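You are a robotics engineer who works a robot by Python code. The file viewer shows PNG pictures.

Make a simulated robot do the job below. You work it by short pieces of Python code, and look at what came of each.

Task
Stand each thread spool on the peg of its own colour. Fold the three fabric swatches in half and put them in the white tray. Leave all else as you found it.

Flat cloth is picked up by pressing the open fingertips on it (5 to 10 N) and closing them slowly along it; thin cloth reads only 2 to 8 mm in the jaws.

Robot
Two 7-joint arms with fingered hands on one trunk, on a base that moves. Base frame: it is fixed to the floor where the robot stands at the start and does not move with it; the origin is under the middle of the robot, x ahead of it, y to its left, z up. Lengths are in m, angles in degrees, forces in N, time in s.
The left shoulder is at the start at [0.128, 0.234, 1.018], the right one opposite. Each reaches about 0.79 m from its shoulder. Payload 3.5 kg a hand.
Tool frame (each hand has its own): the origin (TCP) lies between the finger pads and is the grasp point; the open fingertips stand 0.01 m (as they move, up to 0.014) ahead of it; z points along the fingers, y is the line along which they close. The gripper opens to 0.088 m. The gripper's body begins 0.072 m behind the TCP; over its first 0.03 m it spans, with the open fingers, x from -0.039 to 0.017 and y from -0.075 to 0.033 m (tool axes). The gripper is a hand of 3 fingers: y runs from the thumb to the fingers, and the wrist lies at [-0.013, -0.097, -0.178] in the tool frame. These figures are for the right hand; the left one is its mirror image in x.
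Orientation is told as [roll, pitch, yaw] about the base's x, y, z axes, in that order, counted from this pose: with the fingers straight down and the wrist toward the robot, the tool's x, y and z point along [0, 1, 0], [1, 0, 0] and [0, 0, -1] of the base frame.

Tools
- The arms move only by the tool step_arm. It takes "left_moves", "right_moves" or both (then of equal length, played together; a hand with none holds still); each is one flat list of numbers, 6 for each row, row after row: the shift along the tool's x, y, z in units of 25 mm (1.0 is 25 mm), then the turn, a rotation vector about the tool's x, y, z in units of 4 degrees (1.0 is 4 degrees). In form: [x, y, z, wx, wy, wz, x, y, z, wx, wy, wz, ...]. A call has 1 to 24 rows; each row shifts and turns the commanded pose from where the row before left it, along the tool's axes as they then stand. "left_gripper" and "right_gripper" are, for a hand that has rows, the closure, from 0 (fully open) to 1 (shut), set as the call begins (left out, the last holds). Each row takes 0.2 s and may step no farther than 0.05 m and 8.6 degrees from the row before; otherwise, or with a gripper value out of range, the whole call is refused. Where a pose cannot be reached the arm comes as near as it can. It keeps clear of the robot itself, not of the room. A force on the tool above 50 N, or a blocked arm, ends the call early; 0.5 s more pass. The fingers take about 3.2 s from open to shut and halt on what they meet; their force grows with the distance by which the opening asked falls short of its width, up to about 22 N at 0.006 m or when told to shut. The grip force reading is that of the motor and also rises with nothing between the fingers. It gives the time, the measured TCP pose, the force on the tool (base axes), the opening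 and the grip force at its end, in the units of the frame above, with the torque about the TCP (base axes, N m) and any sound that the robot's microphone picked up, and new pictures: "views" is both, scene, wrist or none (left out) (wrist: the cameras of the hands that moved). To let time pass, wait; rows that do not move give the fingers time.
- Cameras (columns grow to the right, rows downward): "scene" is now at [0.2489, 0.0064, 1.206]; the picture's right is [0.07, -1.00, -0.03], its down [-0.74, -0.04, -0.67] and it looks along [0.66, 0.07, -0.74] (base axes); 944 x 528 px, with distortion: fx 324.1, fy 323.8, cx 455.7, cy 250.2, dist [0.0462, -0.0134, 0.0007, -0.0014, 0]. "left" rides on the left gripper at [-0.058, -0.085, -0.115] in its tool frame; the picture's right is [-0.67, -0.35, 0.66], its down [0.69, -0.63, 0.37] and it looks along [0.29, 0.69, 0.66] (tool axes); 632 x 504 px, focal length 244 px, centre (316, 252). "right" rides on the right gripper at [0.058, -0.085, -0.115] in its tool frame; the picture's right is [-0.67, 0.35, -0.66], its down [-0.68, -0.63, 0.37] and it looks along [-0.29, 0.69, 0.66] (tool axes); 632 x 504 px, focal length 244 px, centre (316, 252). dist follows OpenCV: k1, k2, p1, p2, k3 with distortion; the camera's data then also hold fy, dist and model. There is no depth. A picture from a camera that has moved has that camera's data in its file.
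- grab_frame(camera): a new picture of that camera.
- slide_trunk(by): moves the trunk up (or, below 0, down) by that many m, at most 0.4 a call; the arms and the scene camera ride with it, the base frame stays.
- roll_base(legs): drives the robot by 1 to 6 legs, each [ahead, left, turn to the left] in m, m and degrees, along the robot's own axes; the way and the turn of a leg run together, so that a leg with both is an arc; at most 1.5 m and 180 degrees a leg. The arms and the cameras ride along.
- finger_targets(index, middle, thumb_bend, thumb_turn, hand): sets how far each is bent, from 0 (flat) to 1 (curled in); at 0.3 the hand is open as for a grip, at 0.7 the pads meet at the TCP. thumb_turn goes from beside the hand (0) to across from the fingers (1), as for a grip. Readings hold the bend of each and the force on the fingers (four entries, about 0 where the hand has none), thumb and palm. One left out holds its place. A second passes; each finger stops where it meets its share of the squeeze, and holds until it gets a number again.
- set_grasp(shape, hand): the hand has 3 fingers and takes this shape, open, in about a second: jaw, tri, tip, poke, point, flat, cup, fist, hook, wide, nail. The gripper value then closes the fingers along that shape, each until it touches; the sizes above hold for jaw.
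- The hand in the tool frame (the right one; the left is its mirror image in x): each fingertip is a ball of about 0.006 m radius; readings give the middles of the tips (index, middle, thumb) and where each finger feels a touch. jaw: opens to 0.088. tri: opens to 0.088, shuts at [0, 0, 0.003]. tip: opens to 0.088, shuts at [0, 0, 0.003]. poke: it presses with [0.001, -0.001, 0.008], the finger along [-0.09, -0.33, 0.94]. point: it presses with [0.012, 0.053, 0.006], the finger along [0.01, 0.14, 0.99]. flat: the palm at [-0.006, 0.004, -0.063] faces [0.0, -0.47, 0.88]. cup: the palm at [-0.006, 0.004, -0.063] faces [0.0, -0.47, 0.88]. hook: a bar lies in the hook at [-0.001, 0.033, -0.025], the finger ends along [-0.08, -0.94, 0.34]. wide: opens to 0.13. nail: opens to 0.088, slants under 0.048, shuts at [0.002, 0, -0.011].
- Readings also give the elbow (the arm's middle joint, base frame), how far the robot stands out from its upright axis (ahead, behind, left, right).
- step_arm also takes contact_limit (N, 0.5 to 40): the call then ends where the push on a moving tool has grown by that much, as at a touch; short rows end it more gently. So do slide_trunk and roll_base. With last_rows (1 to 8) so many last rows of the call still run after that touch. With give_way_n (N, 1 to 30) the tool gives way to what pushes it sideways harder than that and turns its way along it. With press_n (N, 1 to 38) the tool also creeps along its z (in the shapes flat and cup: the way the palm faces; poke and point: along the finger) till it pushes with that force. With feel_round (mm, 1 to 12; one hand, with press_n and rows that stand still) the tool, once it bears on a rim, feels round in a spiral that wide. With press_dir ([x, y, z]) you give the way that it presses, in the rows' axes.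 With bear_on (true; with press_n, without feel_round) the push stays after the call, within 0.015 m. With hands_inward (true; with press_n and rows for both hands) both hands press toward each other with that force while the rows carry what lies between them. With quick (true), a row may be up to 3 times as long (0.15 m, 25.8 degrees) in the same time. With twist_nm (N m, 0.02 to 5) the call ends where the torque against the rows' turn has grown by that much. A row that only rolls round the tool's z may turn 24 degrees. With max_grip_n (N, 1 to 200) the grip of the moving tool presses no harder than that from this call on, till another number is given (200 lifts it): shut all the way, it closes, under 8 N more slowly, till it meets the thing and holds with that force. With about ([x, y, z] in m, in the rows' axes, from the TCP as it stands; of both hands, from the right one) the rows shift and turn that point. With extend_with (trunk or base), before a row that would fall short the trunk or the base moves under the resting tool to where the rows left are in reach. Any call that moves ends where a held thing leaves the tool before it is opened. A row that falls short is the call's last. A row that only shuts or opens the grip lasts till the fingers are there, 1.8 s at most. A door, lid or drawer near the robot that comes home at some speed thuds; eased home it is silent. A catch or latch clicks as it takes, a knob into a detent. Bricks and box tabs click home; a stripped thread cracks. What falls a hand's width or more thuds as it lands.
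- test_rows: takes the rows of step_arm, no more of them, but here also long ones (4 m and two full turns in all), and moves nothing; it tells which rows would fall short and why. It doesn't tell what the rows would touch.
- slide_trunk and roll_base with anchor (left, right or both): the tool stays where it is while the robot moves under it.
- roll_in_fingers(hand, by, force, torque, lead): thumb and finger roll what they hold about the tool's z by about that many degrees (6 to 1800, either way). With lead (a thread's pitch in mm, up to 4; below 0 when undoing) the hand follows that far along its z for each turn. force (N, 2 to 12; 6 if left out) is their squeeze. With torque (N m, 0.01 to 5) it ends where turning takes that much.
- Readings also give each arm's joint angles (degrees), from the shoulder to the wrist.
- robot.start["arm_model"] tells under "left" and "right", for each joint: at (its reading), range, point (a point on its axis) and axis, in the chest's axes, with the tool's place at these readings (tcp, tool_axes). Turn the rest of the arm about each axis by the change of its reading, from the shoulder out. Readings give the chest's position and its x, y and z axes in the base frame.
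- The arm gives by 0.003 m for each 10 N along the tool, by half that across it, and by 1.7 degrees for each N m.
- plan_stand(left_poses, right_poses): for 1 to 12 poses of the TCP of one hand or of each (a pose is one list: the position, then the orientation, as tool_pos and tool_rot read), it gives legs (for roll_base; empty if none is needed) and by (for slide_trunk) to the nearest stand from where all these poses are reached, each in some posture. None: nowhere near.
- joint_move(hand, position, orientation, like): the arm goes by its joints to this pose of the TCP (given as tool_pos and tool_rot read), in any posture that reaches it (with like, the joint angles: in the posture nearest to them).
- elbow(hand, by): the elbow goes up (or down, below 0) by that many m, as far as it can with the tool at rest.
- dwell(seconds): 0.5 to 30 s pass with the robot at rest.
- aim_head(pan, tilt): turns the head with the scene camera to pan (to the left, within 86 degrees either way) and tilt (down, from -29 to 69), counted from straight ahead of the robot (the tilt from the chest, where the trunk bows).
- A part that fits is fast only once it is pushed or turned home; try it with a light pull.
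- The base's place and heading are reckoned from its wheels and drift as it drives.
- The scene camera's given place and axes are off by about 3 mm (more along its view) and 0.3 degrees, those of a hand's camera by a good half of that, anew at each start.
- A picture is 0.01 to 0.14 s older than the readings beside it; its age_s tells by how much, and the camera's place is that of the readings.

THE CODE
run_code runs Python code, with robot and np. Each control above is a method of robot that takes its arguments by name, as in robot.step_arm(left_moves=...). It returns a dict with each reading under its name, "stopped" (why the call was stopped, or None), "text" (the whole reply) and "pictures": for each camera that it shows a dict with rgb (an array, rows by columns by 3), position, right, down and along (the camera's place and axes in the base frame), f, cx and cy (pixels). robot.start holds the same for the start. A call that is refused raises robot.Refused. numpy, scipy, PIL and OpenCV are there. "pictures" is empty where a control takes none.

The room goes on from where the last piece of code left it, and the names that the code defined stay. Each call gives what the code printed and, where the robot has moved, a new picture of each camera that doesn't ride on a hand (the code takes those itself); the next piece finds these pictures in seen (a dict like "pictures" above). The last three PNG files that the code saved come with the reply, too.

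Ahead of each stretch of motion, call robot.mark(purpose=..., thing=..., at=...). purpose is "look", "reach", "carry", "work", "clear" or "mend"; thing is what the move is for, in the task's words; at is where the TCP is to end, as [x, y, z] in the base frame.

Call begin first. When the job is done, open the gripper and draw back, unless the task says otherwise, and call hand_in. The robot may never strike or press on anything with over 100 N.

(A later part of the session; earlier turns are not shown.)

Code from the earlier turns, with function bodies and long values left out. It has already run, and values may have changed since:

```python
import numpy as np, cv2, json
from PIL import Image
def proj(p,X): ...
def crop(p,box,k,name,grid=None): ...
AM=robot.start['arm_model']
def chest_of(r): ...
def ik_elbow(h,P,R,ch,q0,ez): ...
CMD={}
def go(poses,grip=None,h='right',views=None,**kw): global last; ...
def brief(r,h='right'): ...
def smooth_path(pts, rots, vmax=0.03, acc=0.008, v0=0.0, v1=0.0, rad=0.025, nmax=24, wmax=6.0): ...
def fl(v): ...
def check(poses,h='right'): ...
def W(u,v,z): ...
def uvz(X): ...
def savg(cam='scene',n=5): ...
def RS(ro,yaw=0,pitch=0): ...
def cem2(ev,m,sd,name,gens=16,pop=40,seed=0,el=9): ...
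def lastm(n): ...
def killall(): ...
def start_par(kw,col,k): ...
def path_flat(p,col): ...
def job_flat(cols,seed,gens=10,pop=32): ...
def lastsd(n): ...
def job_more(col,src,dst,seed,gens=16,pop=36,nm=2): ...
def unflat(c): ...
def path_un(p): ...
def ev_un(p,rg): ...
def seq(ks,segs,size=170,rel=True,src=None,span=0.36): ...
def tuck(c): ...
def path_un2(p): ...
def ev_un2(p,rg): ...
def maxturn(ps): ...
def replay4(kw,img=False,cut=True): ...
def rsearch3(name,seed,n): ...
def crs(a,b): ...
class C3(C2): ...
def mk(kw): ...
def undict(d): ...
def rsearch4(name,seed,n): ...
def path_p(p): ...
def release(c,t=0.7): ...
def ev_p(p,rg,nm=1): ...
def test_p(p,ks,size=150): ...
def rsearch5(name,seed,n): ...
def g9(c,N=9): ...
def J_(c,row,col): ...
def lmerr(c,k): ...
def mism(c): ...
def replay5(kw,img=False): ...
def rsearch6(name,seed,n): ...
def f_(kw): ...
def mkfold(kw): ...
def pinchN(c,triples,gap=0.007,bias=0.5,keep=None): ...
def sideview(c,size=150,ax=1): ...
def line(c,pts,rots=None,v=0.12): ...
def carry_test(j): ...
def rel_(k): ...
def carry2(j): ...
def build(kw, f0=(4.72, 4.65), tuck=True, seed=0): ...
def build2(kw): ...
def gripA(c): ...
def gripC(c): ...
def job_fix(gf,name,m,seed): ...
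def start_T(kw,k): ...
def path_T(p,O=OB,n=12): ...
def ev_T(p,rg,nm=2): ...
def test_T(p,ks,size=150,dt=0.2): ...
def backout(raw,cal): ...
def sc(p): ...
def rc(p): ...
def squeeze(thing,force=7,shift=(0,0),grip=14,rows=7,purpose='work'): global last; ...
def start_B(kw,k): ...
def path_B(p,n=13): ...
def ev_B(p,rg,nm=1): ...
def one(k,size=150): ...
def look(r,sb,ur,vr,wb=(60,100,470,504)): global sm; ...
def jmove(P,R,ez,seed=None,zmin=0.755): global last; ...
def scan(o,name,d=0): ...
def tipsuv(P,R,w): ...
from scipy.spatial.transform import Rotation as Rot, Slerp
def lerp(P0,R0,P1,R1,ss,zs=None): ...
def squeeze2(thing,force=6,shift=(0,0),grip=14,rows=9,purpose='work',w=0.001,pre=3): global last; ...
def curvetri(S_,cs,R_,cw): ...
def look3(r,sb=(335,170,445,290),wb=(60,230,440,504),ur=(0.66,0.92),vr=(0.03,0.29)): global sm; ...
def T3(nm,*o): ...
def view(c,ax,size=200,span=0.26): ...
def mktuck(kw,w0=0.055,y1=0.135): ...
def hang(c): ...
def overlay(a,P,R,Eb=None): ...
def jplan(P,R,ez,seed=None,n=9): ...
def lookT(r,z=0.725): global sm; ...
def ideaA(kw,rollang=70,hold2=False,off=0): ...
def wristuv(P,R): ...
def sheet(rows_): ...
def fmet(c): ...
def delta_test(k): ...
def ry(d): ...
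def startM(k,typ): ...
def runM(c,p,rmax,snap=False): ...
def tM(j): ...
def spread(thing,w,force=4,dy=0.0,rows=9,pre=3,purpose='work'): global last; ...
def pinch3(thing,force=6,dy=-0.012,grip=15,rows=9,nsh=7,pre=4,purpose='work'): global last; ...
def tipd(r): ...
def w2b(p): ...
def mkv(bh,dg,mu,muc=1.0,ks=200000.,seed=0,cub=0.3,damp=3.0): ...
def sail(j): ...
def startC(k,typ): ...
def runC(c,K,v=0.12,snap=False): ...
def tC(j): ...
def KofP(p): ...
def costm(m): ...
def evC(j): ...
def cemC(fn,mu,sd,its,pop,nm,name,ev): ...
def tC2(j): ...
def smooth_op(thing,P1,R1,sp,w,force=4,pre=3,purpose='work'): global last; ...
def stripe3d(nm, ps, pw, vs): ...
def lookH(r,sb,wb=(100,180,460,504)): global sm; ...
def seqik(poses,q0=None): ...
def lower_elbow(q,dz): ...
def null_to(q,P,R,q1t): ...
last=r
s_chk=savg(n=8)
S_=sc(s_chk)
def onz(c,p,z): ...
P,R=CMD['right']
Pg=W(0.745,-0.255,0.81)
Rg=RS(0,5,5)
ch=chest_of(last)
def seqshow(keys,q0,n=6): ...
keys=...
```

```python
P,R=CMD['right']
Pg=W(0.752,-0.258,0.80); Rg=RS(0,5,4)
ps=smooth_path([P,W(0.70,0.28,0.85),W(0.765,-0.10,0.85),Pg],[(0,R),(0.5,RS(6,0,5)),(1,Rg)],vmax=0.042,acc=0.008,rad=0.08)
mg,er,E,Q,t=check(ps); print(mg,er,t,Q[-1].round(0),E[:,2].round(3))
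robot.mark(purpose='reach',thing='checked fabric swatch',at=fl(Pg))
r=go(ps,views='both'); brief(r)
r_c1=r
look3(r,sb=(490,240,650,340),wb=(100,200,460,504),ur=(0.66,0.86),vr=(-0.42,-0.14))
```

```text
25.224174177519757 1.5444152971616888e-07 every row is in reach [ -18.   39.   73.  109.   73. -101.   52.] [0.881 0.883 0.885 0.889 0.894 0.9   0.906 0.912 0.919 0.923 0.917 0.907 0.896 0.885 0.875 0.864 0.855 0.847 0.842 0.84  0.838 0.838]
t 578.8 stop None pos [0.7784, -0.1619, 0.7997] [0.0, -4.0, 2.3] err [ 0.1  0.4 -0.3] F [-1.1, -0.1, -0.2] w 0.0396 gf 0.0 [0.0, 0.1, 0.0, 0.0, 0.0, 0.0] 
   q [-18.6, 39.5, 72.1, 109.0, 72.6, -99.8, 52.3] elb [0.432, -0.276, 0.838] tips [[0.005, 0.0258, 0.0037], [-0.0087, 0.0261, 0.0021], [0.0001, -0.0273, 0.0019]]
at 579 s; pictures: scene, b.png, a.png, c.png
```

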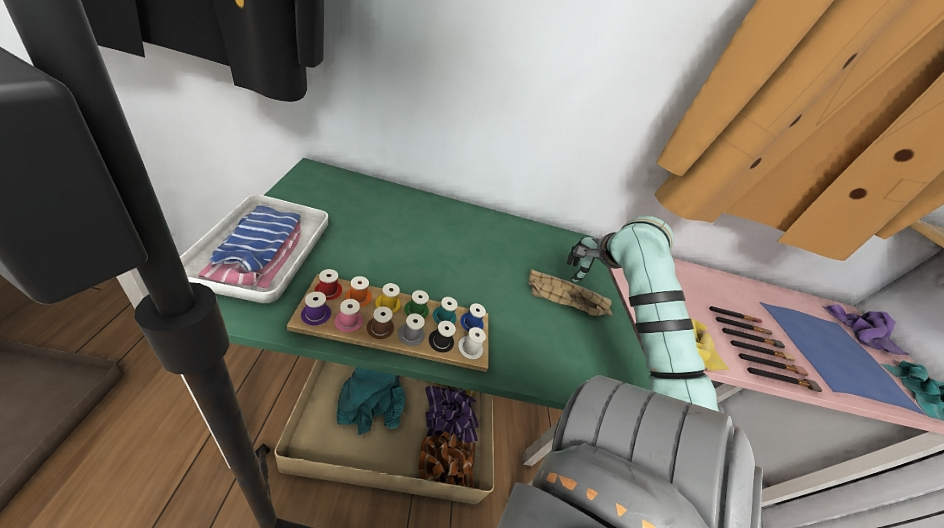

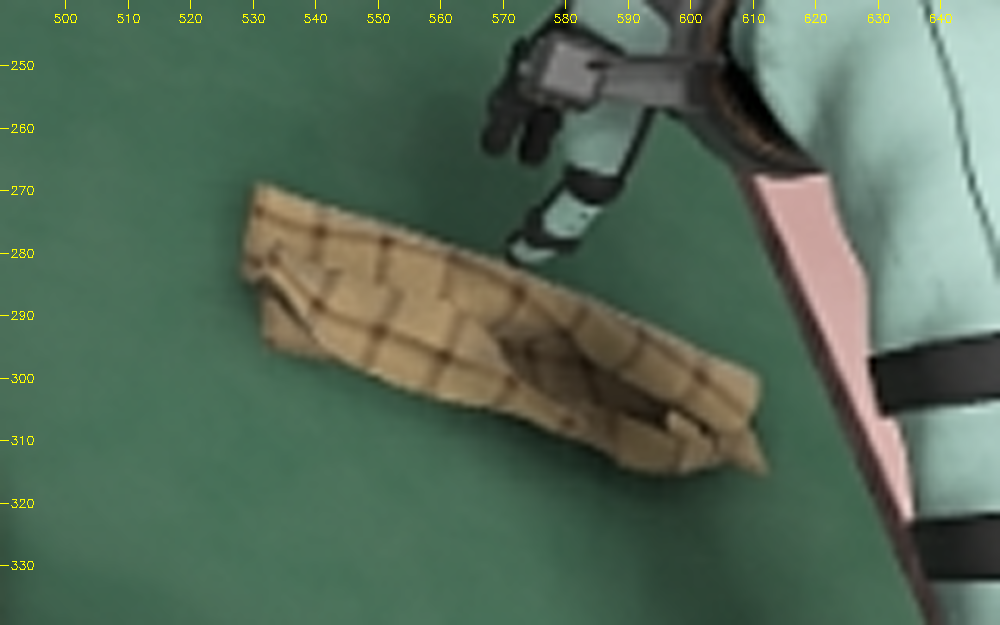

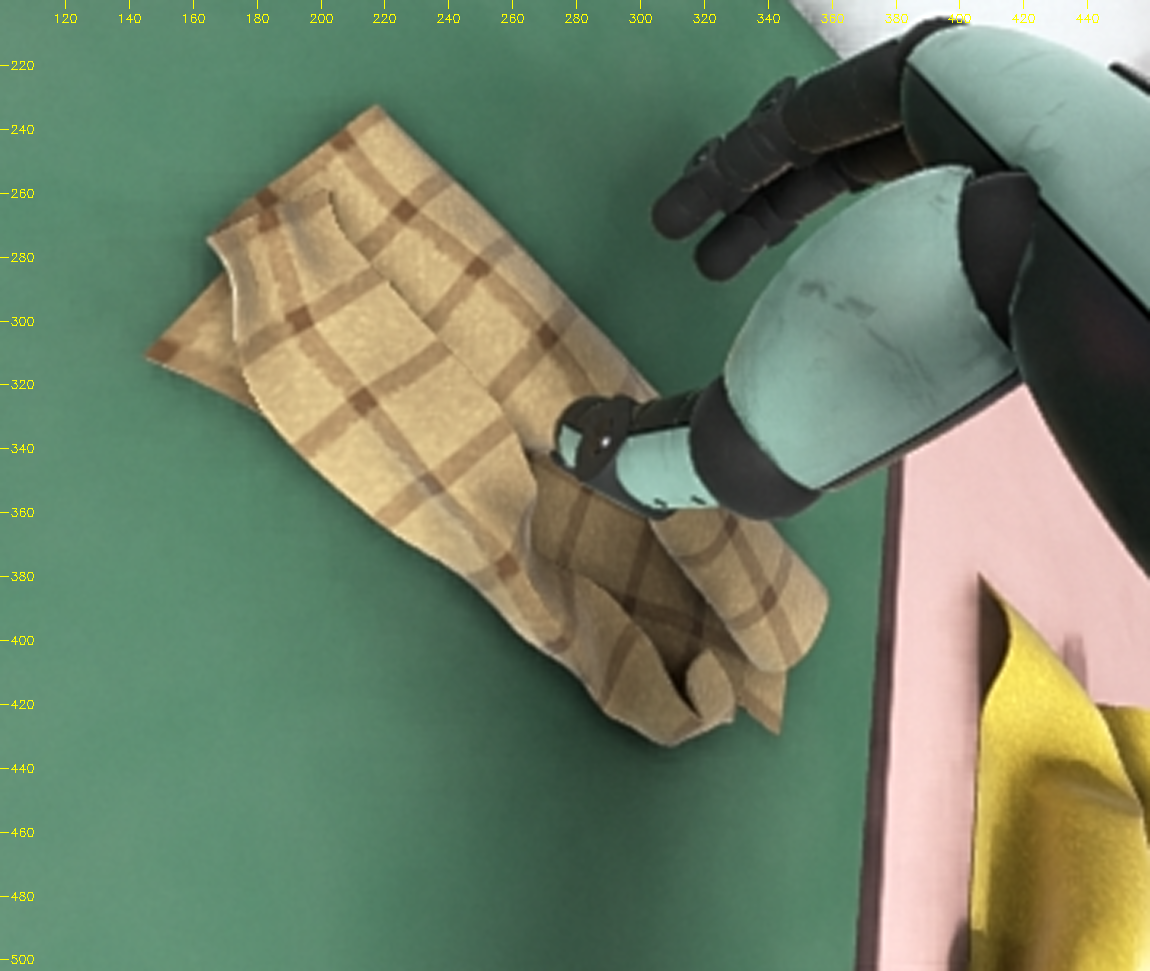

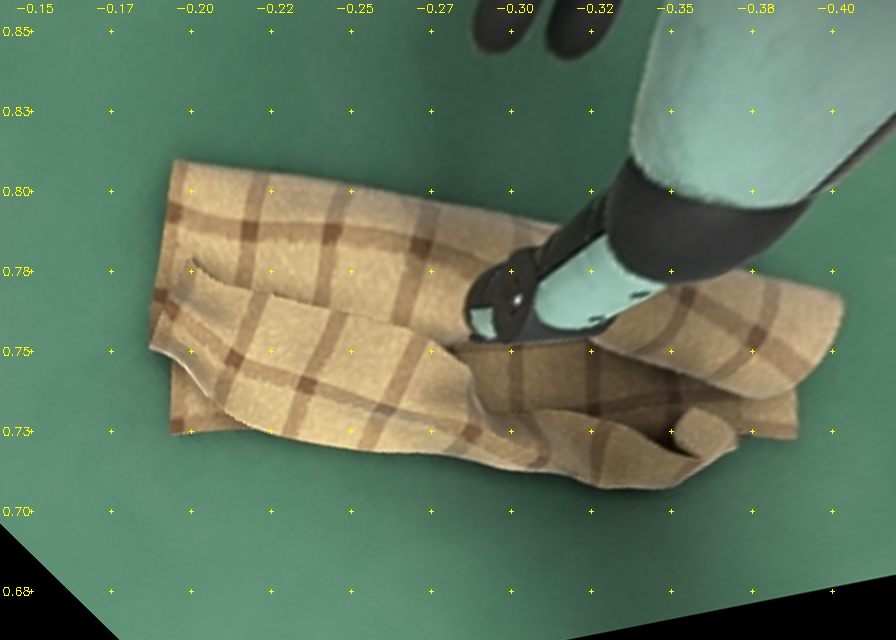

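```python
wm=savg('right',n=6); w1=rc(wm); sm=savg(n=8); s1=sc(sm)
def enh(c,box,k,name,step=10,g=0.8):
    d=dict(c); x0,y0,x1,y1=box; a=c['rgb'].astype(float); sub=a[y0:y1,x0:x1]; lo,hi=np.percentile(sub,0.5),np.percentile(sub,99.7)
    d['rgb']=(np.clip((a-lo)/(hi-lo),0,1)**g*255).astype(np.uint8); crop(d,box,k,name,step)
enh(wm,(135,220,375,445),5,'a.png'); enh(s_chk,(520,258,622,324),12,'b.png',5)
pts={'fold L':((531,269),(217.5,232)),'botL':((532.5,296),(144.5,311)),'botR':((613,316),(344,430)),'x1':((541.3,276.7),(225.5,265)),'x2':((552,278.3),(249,283)),'x3':((562.3,282),(271,305)),'h1':((541,288.7),(193,299)),'h2':((551,292.7),(212.5,325)),'h3':((561,297),(235,352)),'h4':((572.3,301),(258.5,377)),'B':((534.5,277.5),(203,259)),'A':((598,305.5),(320,403)),'xr':((602.3,300.3),(340.5,388))}
for k,(a,b) in pts.items(): T3(k,(S_,a),(w1,b))
```

```text
fold L [ 0.8067 -0.1945  0.7263] [0.1 0.3]
botL [ 0.726  -0.1933  0.7163] [0.1 0.4]
botR [ 0.7234 -0.391   0.7197] [0.4 0.9]
x1 [ 0.7816 -0.2157  0.7315] [0. 0.]
x2 [ 0.7757 -0.238   0.74  ] [0.  0.1]
x3 [ 0.7712 -0.2633  0.7404] [0.1 0.2]
h1 [ 0.7458 -0.2122  0.7264] [0.1 0.3]
h2 [ 0.7359 -0.2332  0.731 ] [0.1 0.2]
h3 [ 0.7279 -0.2561  0.7328] [0.3 0.9]
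h4 [ 0.7202 -0.2795  0.7367] [0.1 0.4]
B [ 0.7761 -0.1994  0.7282] [0.1 0.3]
A [ 0.7274 -0.3438  0.7354] [0.3 0.9]
xr [ 0.7458 -0.3594  0.7386] [0.2 0.6]
at 579 s; pictures: a.png, b.png
```

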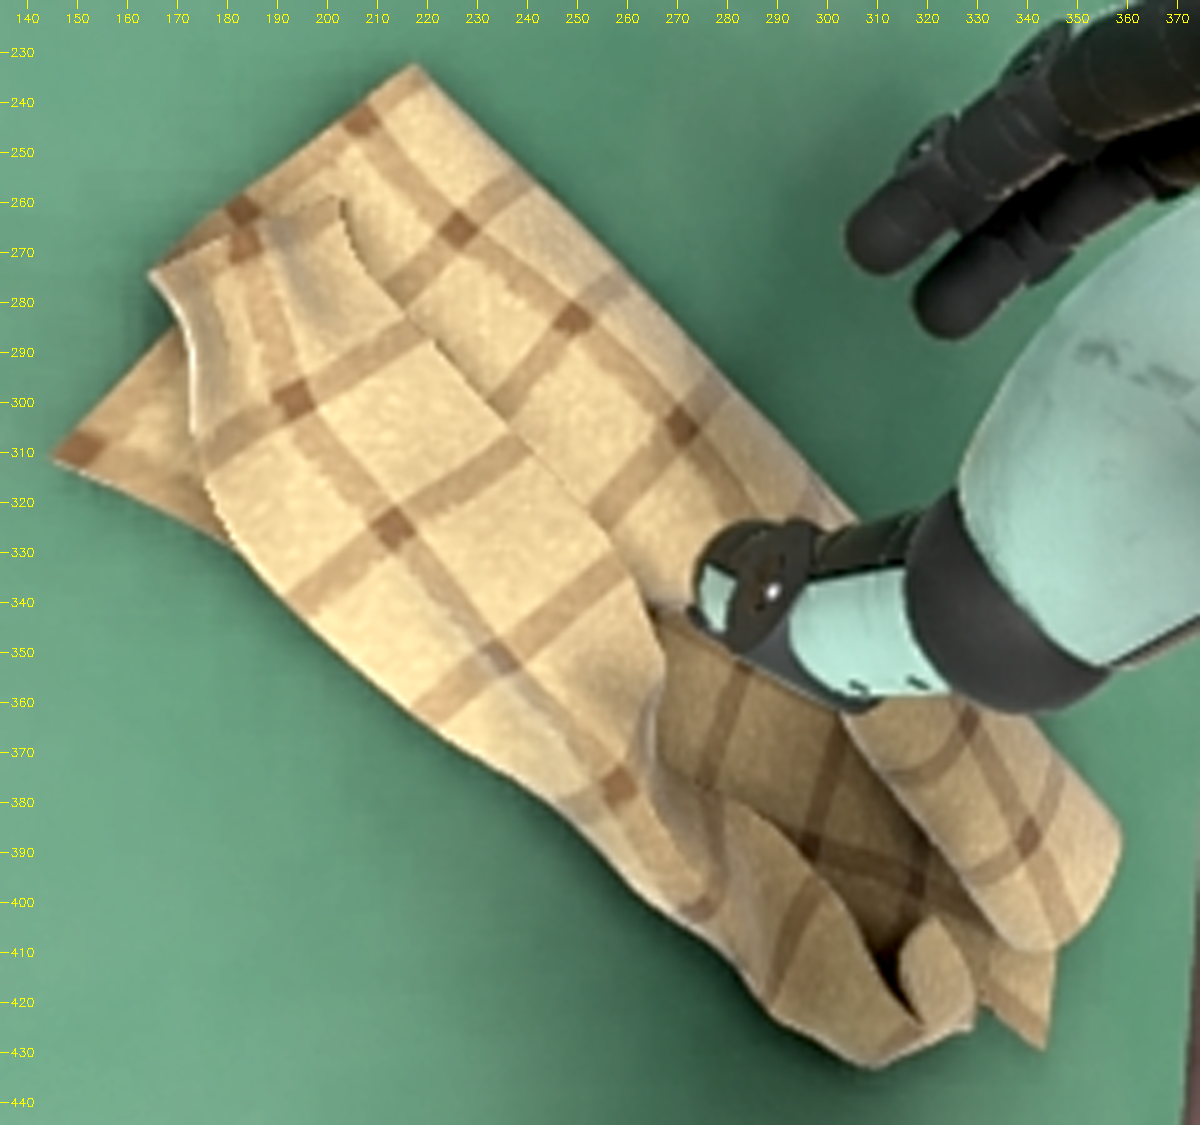

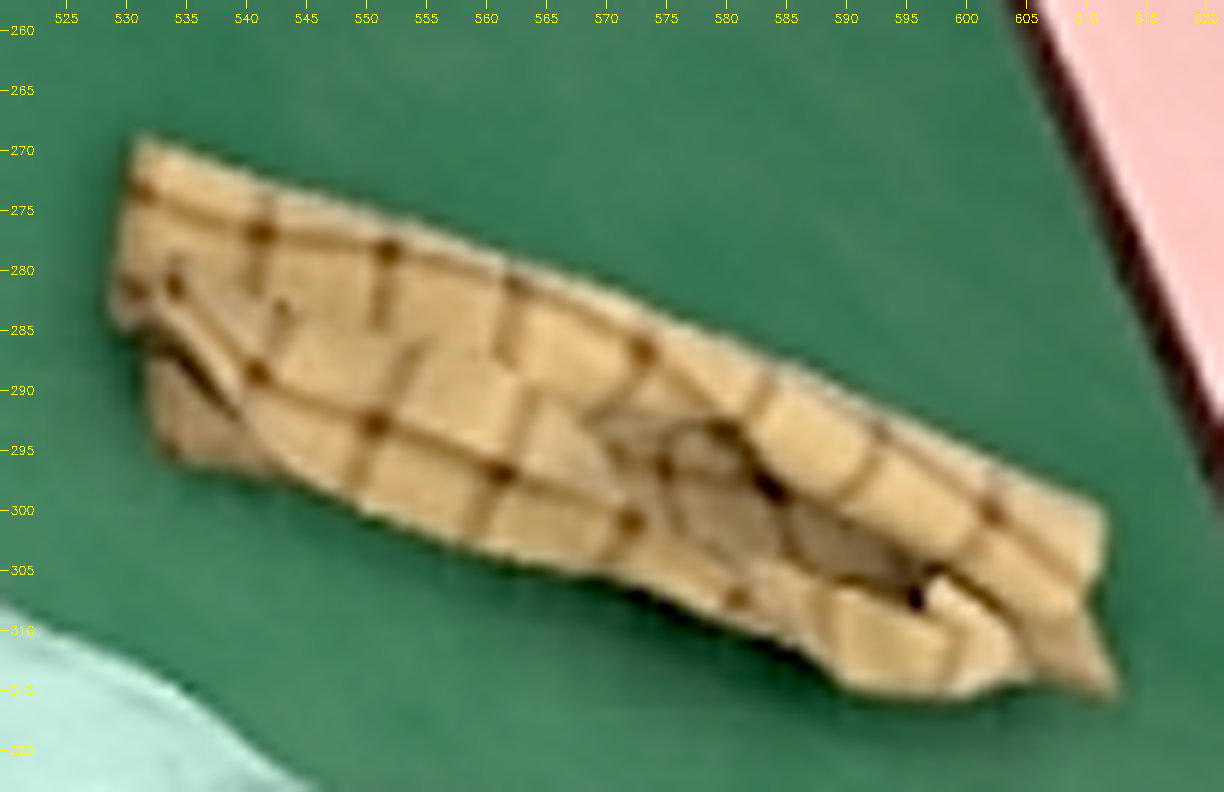

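```python
def epi(cA,ptsA,cB,box,k,name,zs=(0.72,0.73,0.74,0.75,0.76)):
    x0,y0,x1,y1=box; a=cB['rgb'].astype(float); sub=a[y0:y1,x0:x1]; lo,hi=np.percentile(sub,0.5),np.percentile(sub,99.7)
    im=cv2.resize((np.clip((sub-lo)/(hi-lo),0,1)**0.8*255).astype(np.uint8),None,fx=k,fy=k,interpolation=cv2.INTER_CUBIC)
    cols=[(255,0,0),(0,0,255),(255,0,255),(0,255,255),(255,255,255),(0,0,0),(255,255,0),(0,255,0)]
    for i,p in enumerate(ptsA):
        s=''
        for z in zs:
            uv=onz(cA,p,z); q=np.ravel(proj(cB,W(uv[0],uv[1],z))); X,Y=int((q[0]-x0+0.5)*k),int((q[1]-y0+0.5)*k)
            cv2.circle(im,(X,Y),4 if abs(z-0.74)<1e-6 else 2,cols[i%8],-1); s+=' z%.2f:%s'%(z,uv)
        cv2.putText(im,str(i),(X+4,Y+4),0,0.5,cols[i%8],1); print(i,p,s)
    Image.fromarray(im).save(name)
def onz(c,p,z):
    from scipy.optimize import least_squares
    f=lambda x: np.ravel(proj(c,W(x[0],x[1],z))-np.array(p,float))
    return least_squares(f,[0.75,-0.28]).x.round(4)
epi(w1,[(239,308),(259,332),(266.5,352),(279,379),(299,393),(318,424),(274,401),(290,421)],S_,(550,275,615,322),18,'a.png')
enh(wm,(235,325,345,440),10,'b.png',5,0.6)
```

```text
0 (239, 308)  z0.72:[ 0.7636 -0.247 ] z0.73:[ 0.7584 -0.244 ] z0.74:[ 0.7531 -0.2411] z0.75:[ 0.7479 -0.2381] z0.76:[ 0.7426 -0.2351]
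1 (259, 332)  z0.72:[ 0.756  -0.2728] z0.73:[ 0.7512 -0.2684] z0.74:[ 0.7463 -0.2641] z0.75:[ 0.7415 -0.2597] z0.76:[ 0.7366 -0.2553]
2 (266.5, 352)  z0.72:[ 0.7453 -0.2866] z0.73:[ 0.741  -0.2816] z0.74:[ 0.7367 -0.2765] z0.75:[ 0.7324 -0.2714] z0.76:[ 0.7282 -0.2663]
3 (279, 379)  z0.72:[ 0.7321 -0.307 ] z0.73:[ 0.7286 -0.3008] z0.74:[ 0.725  -0.2946] z0.75:[ 0.7214 -0.2884] z0.76:[ 0.7178 -0.2823]
4 (299, 393)  z0.72:[ 0.7309 -0.3307] z0.73:[ 0.7274 -0.3233] z0.74:[ 0.7238 -0.3158] z0.75:[ 0.7203 -0.3084] z0.76:[ 0.7168 -0.301 ]
5 (318, 424)  z0.72:[ 0.7174 -0.3591] z0.73:[ 0.7146 -0.3502] z0.74:[ 0.7118 -0.3412] z0.75:[ 0.709  -0.3323] z0.76:[ 0.7062 -0.3233]
6 (274, 401)  z0.72:[ 0.7163 -0.3092] z0.73:[ 0.7136 -0.3029] z0.74:[ 0.7108 -0.2966] z0.75:[ 0.7081 -0.2903] z0.76:[ 0.7054 -0.284 ]
7 (290, 421)  z0.72:[ 0.7095 -0.3295] z0.73:[ 0.7071 -0.3221] z0.74:[ 0.7048 -0.3147] z0.75:[ 0.7024 -0.3073] z0.76:[ 0.7 -0.3]
at 579 s; pictures: a.png, b.png
```

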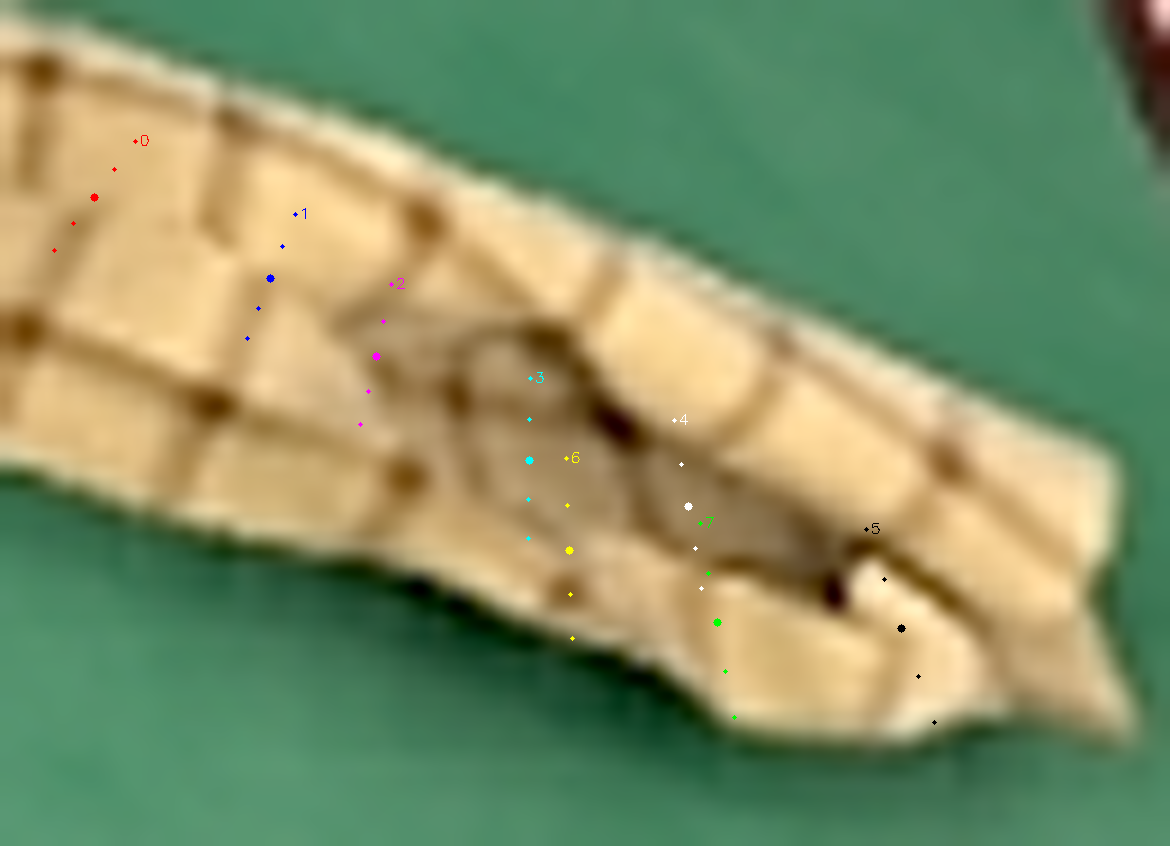

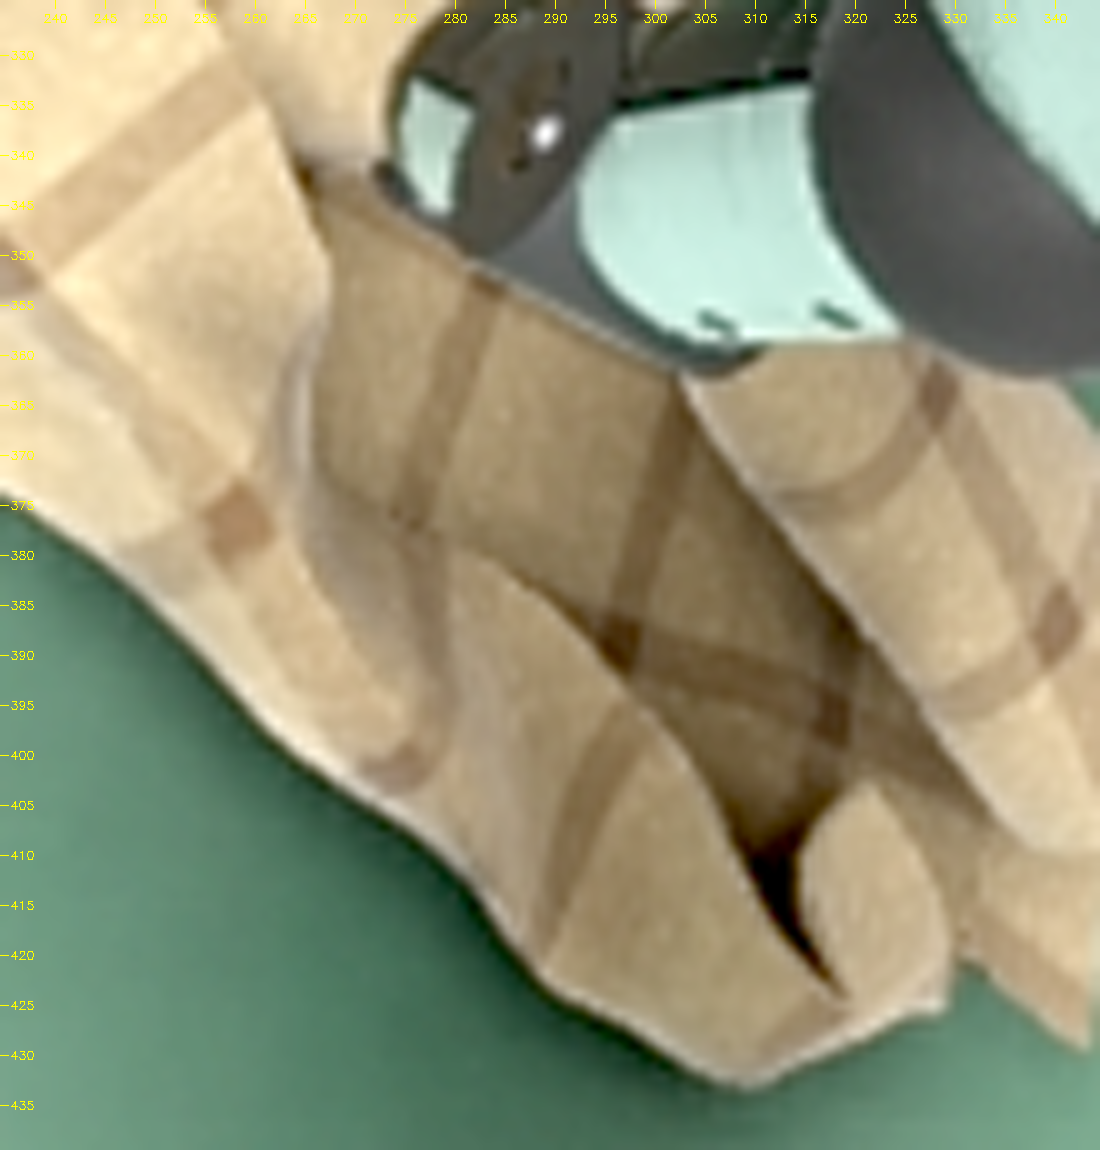

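```python
P,R=CMD['right']
Pg=W(0.716,-0.290,0.7415); Rg=RS(0,12,-8)
print(tipsuv(Pg,Rg,0.04))
ps=smooth_path([P,W(0.717,-0.290,0.778),Pg],[(0,R),(0.65,Rg),(1,Rg)],vmax=0.016,acc=0.005,rad=0.018)
mg,er,E,Q,t=check(ps); print(mg,er,t,Q[-1].round(0),E[:,2].round(3))
robot.mark(purpose='reach',thing='free edge of the checked fabric swatch',at=fl(Pg))
r=go(ps,views='both'); brief(r)
sm=savg(n=5); enh(sm,(515,245,635,330),10,'b.png',5); enh(r['pictures']['right'],(120,170,420,420),4,'a.png',10,0.65)
```

```text
[array([ 0.7413, -0.2903,  0.735 ]), array([ 0.7389, -0.3041,  0.7349]), array([ 0.6905, -0.2846,  0.7431])]
35.12246500329999 1.3666779003745645e-07 every row is in reach [ -21.   37.   69.  104.   76. -105.   58.] [0.84  0.842 0.845 0.85  0.853 0.848 0.841 0.837 0.836]
t 580.9 stop None pos [0.7467, -0.1981, 0.7408] [-0.2, 7.8, -4.8] err [ 0.2  0.5 -0.7] F [-0.6, -0.1, -0.2] w 0.0396 gf 0.1 [0.1, 0.0, 0.0, 0.0, 0.0, 0.1] 
   q [-21.2, 36.4, 69.2, 104.3, 75.9, -104.7, 57.4] elb [0.413, -0.285, 0.835] tips [[0.005, 0.0258, 0.0037], [-0.0087, 0.0261, 0.0021], [0.0001, -0.0273, 0.0019]]
at 581 s; pictures: scene, b.png, a.png
```

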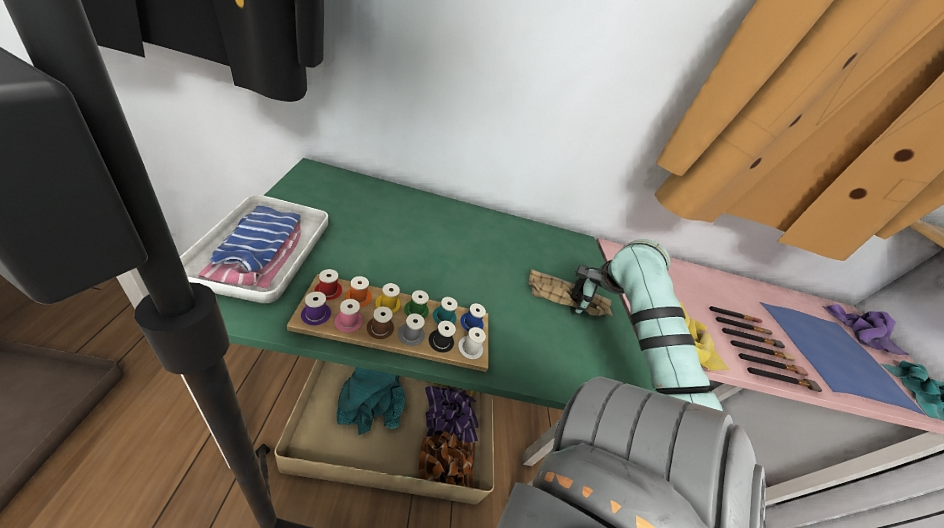

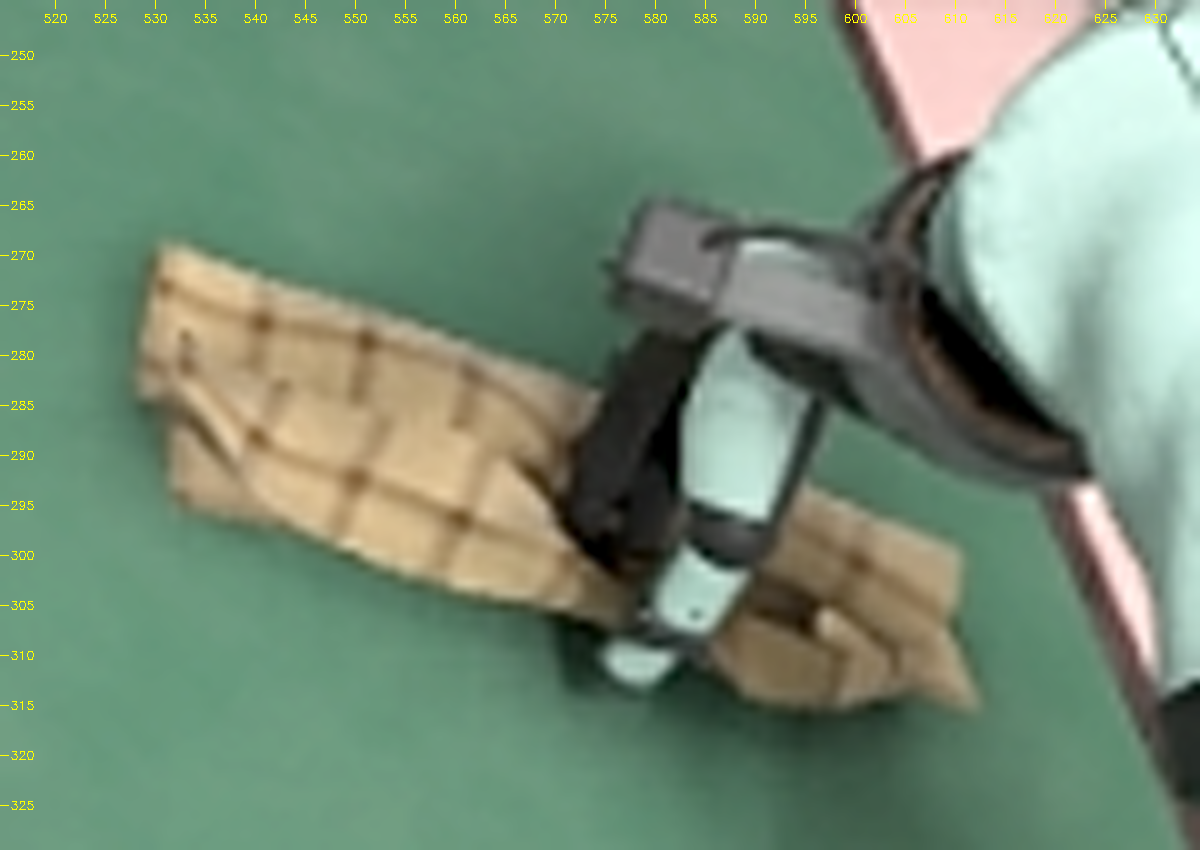

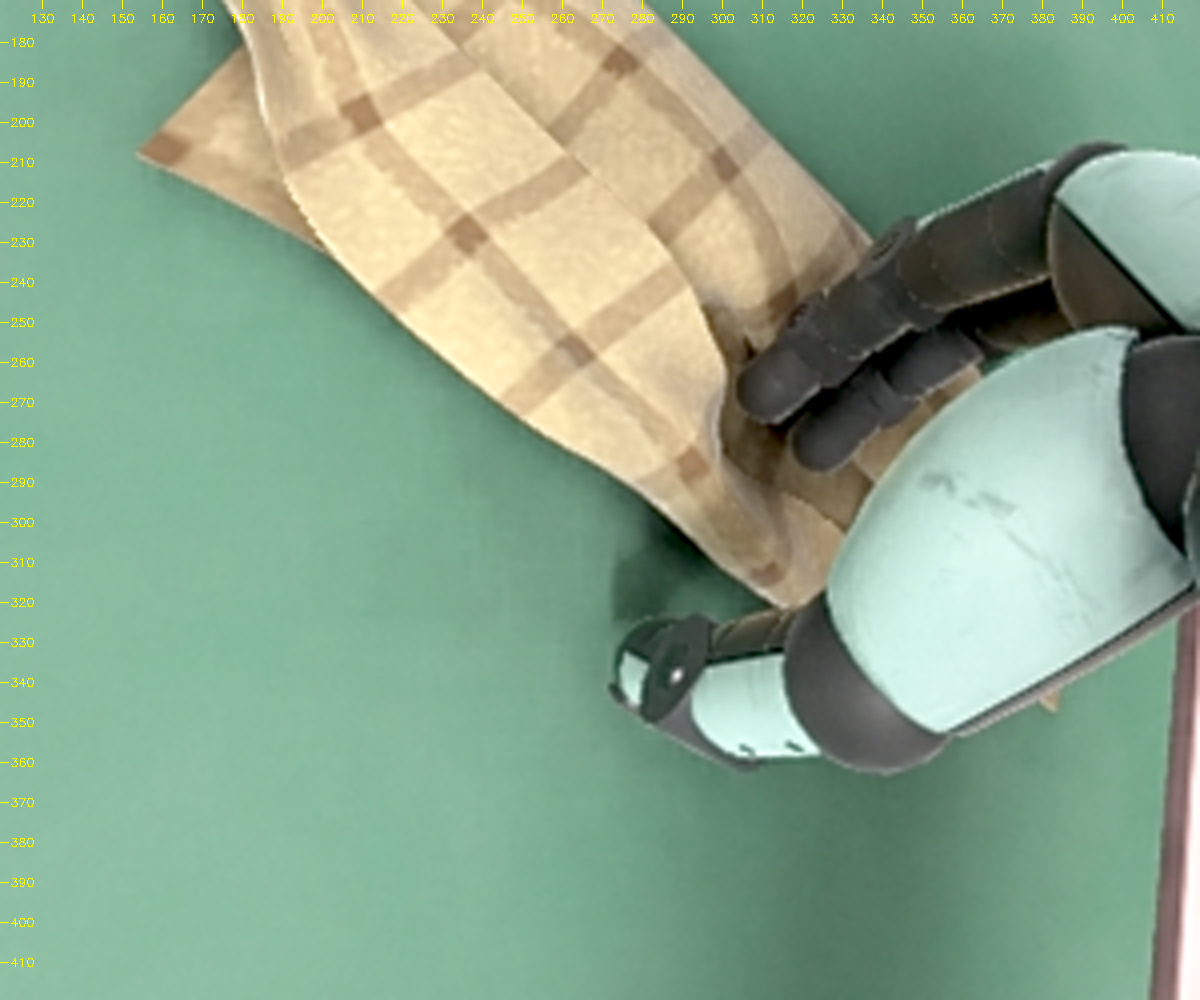

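```python
w2=rc(r['pictures']['right'])
for k,(a,b) in {'h2':((212.5,325),(236.5,228)),'h3':((235,352),(263,257)),'h4':((258.5,377),(292.5,286)),'h5':((275,401),(311,313)),'e5':((277.5,378),(312,293)),'e3':((259,333),(289,237)),'e2':((239,308),(265,211)),'x3':((271,305),(300,210)),'botL':((144.5,311),(153.5,208)),'botR':((344,430),(383,347))}.items(): T3(k,(w1,a),(w2,b))
```

```text
h2 [ 0.7365 -0.2335  0.7305] [0.5 0.6]
h3 [ 0.7248 -0.2536  0.7406] [0.3 0.4]
h4 [ 0.7193 -0.2784  0.7395] [0. 0.]
h5 [ 0.7137 -0.3031  0.7305] [0.3 0.4]
e5 [ 0.734  -0.3082  0.715 ] [0.2 0.2]
e3 [ 0.7414 -0.2604  0.7485] [0.4 0.5]
e2 [ 0.7554 -0.2424  0.7359] [0.2 0.3]
x3 [ 0.7704 -0.2626  0.741 ] [0.7 0.9]
botL [ 0.7248 -0.193   0.7203] [0.2 0.2]
botR [ 0.7253 -0.3968  0.715 ] [0.6 0.5]
at 581 s; pictures: none, as the robot has not moved
```

```python
P,R=CMD['right']
P2=W(0.716,-0.287,0.7375); R2=RS(0,12,-5)
robot.mark(purpose='work',thing='pinch the free edge of the checked fabric swatch',at=fl(P2))
from scipy.spatial.transform import Slerp
def lin(P,R,P2,R2,n,hold=0):
    sl=Slerp([0,1],Rot.from_matrix([R,R2])); return [(P+(P2-P)*t,sl(t).as_matrix()) for t in list(np.arange(1,n+1)/n)+[1.0]*hold]
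r=go(lin(P,R,P2,R2,3,5),grip=1.0,max_grip_n=20,views='both'); brief(r); tipd(r)
sm=savg(n=5); enh(sm,(515,245,635,330),10,'b.png',5); enh(r['pictures']['right'],(120,130,420,400),4,'a.png',10,0.65)
```

```text
t 583.0 stop None pos [0.7465, -0.1954, 0.737] [0.0, 5.2, -4.8] err [ 0.3  0.2 -0.5] F [0.5, 0.1, -0.2] w 0.0 gf 17.3 [0.0, 0.1, 0.0, 0.1, 0.0, 0.0] 
   q [-20.6, 34.1, 69.0, 106.3, 72.3, -101.8, 56.1] elb [0.405, -0.282, 0.827] tips [[0.0048, -0.0012, 0.002], [-0.0086, -0.001, 0.0045], [-0.0008, -0.0106, 0.003]]
tip dists [11.  12.5]
at 583 s; pictures: scene, b.png, a.png
```

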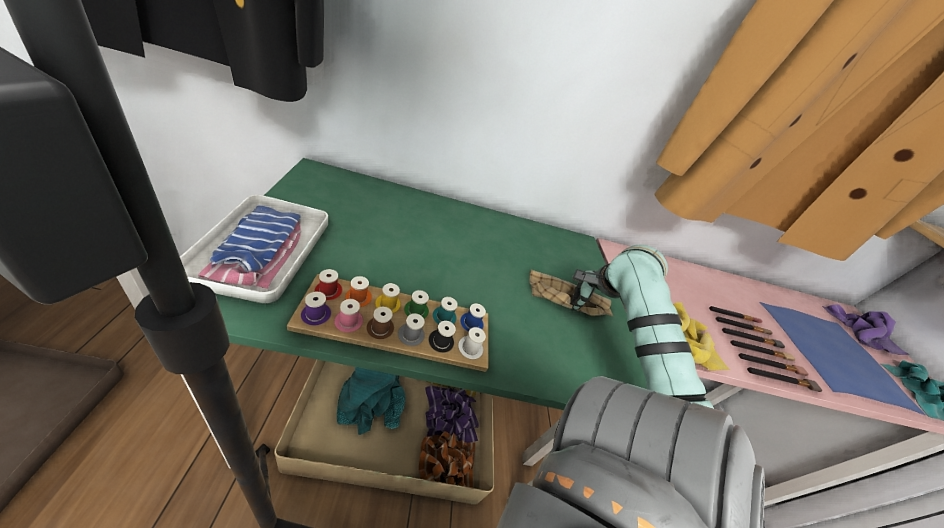

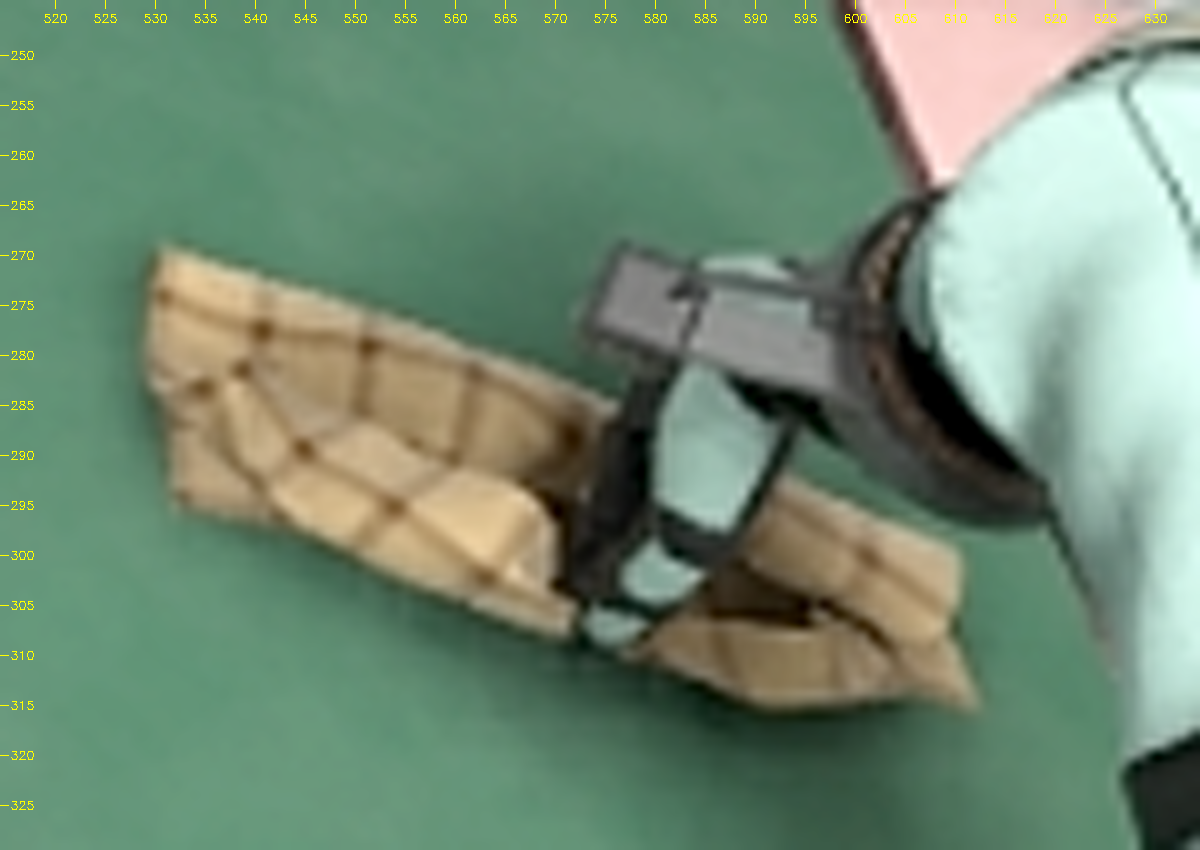

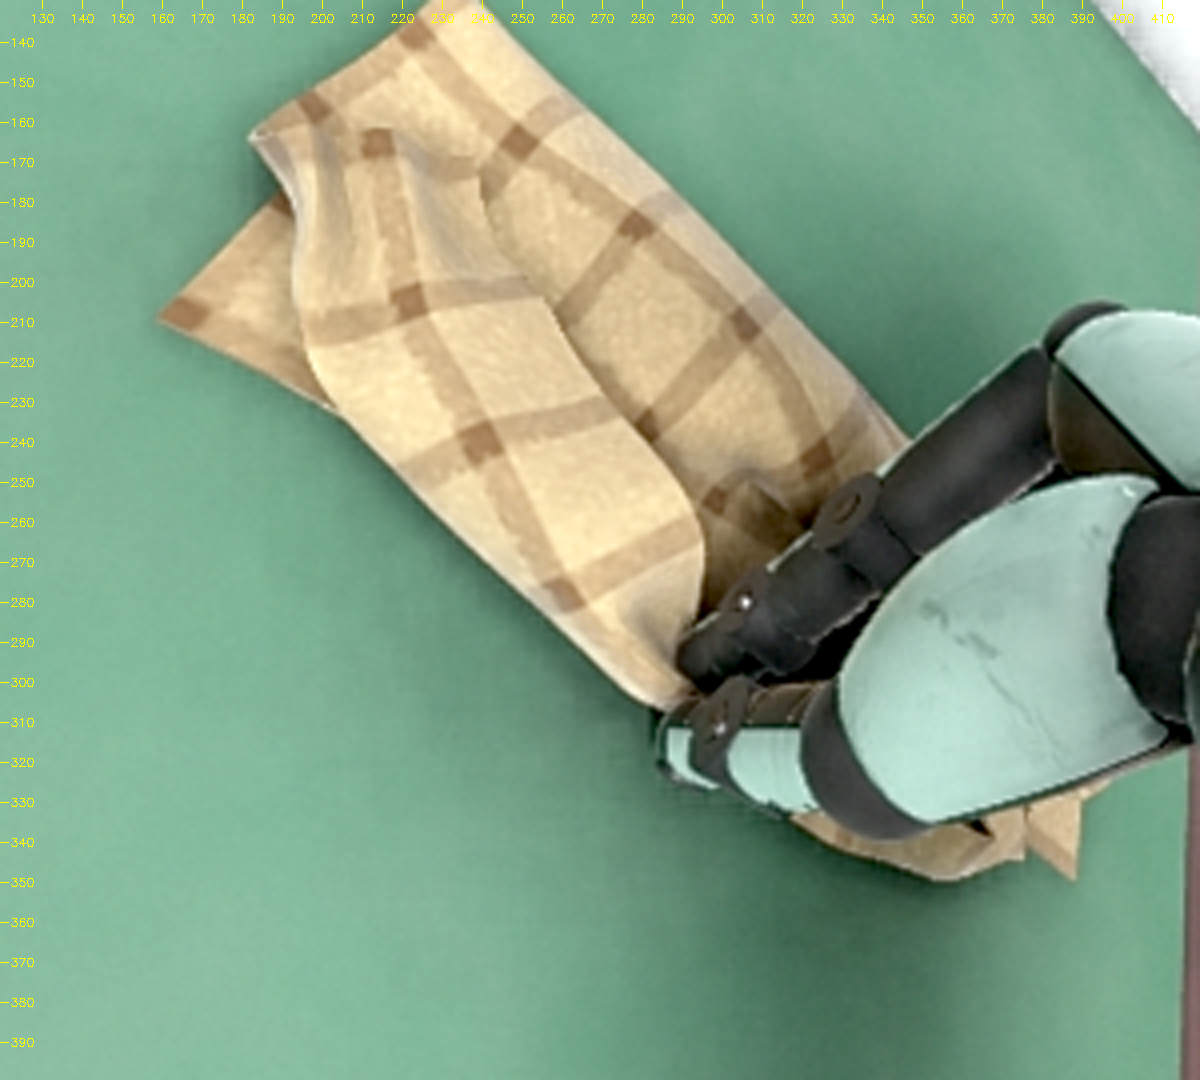

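```python
P,R=CMD['right']
P3=W(0.765,-0.292,0.835); R3=RS(0,3,-2)
ps=smooth_path([P,W(0.722,-0.288,0.785),P3],[(0,R),(1,R3)],vmax=0.018,acc=0.005,rad=0.04)
mg,er,E,Q,t=check(ps); print(mg,er,t,Q[-1].round(0),E[:,2].round(3))
robot.mark(purpose='work',thing='open the pleats of the checked fabric swatch',at=fl(P3))
r=go(ps,views='both'); brief(r); tipd(r)
sm=savg(n=5); enh(sm,(510,220,635,330),9,'b.png',5); enh(r['pictures']['right'],(100,220,420,504),3.8,'a.png',10,0.65)
```

```text
37.19924165237698 1.1242253421351409e-07 every row is in reach [ -23.   49.   77.   97.   85. -106.   49.] [0.828 0.832 0.838 0.846 0.856 0.865 0.873 0.879 0.882 0.884]
t 585.7 stop None pos [0.7963, -0.1937, 0.8348] [0.0, 2.0, 3.9] err [ 0.9  0.7 -0.2] F [-0.8, 0.3, -1.5] w 0.0 gf 20.0 [0.0, 0.0, 0.0, 0.0, 0.0, 0.0] 
   q [-23.0, 48.8, 77.3, 97.0, 85.0, -105.2, 49.1] elb [0.461, -0.288, 0.884] tips [[0.0051, -0.0033, 0.0023], [-0.0085, -0.0009, 0.0026], [-0.0008, -0.0083, 0.0028]]
tip dists [ 7.7 10.7]
at 587 s; pictures: scene, b.png, a.png
```

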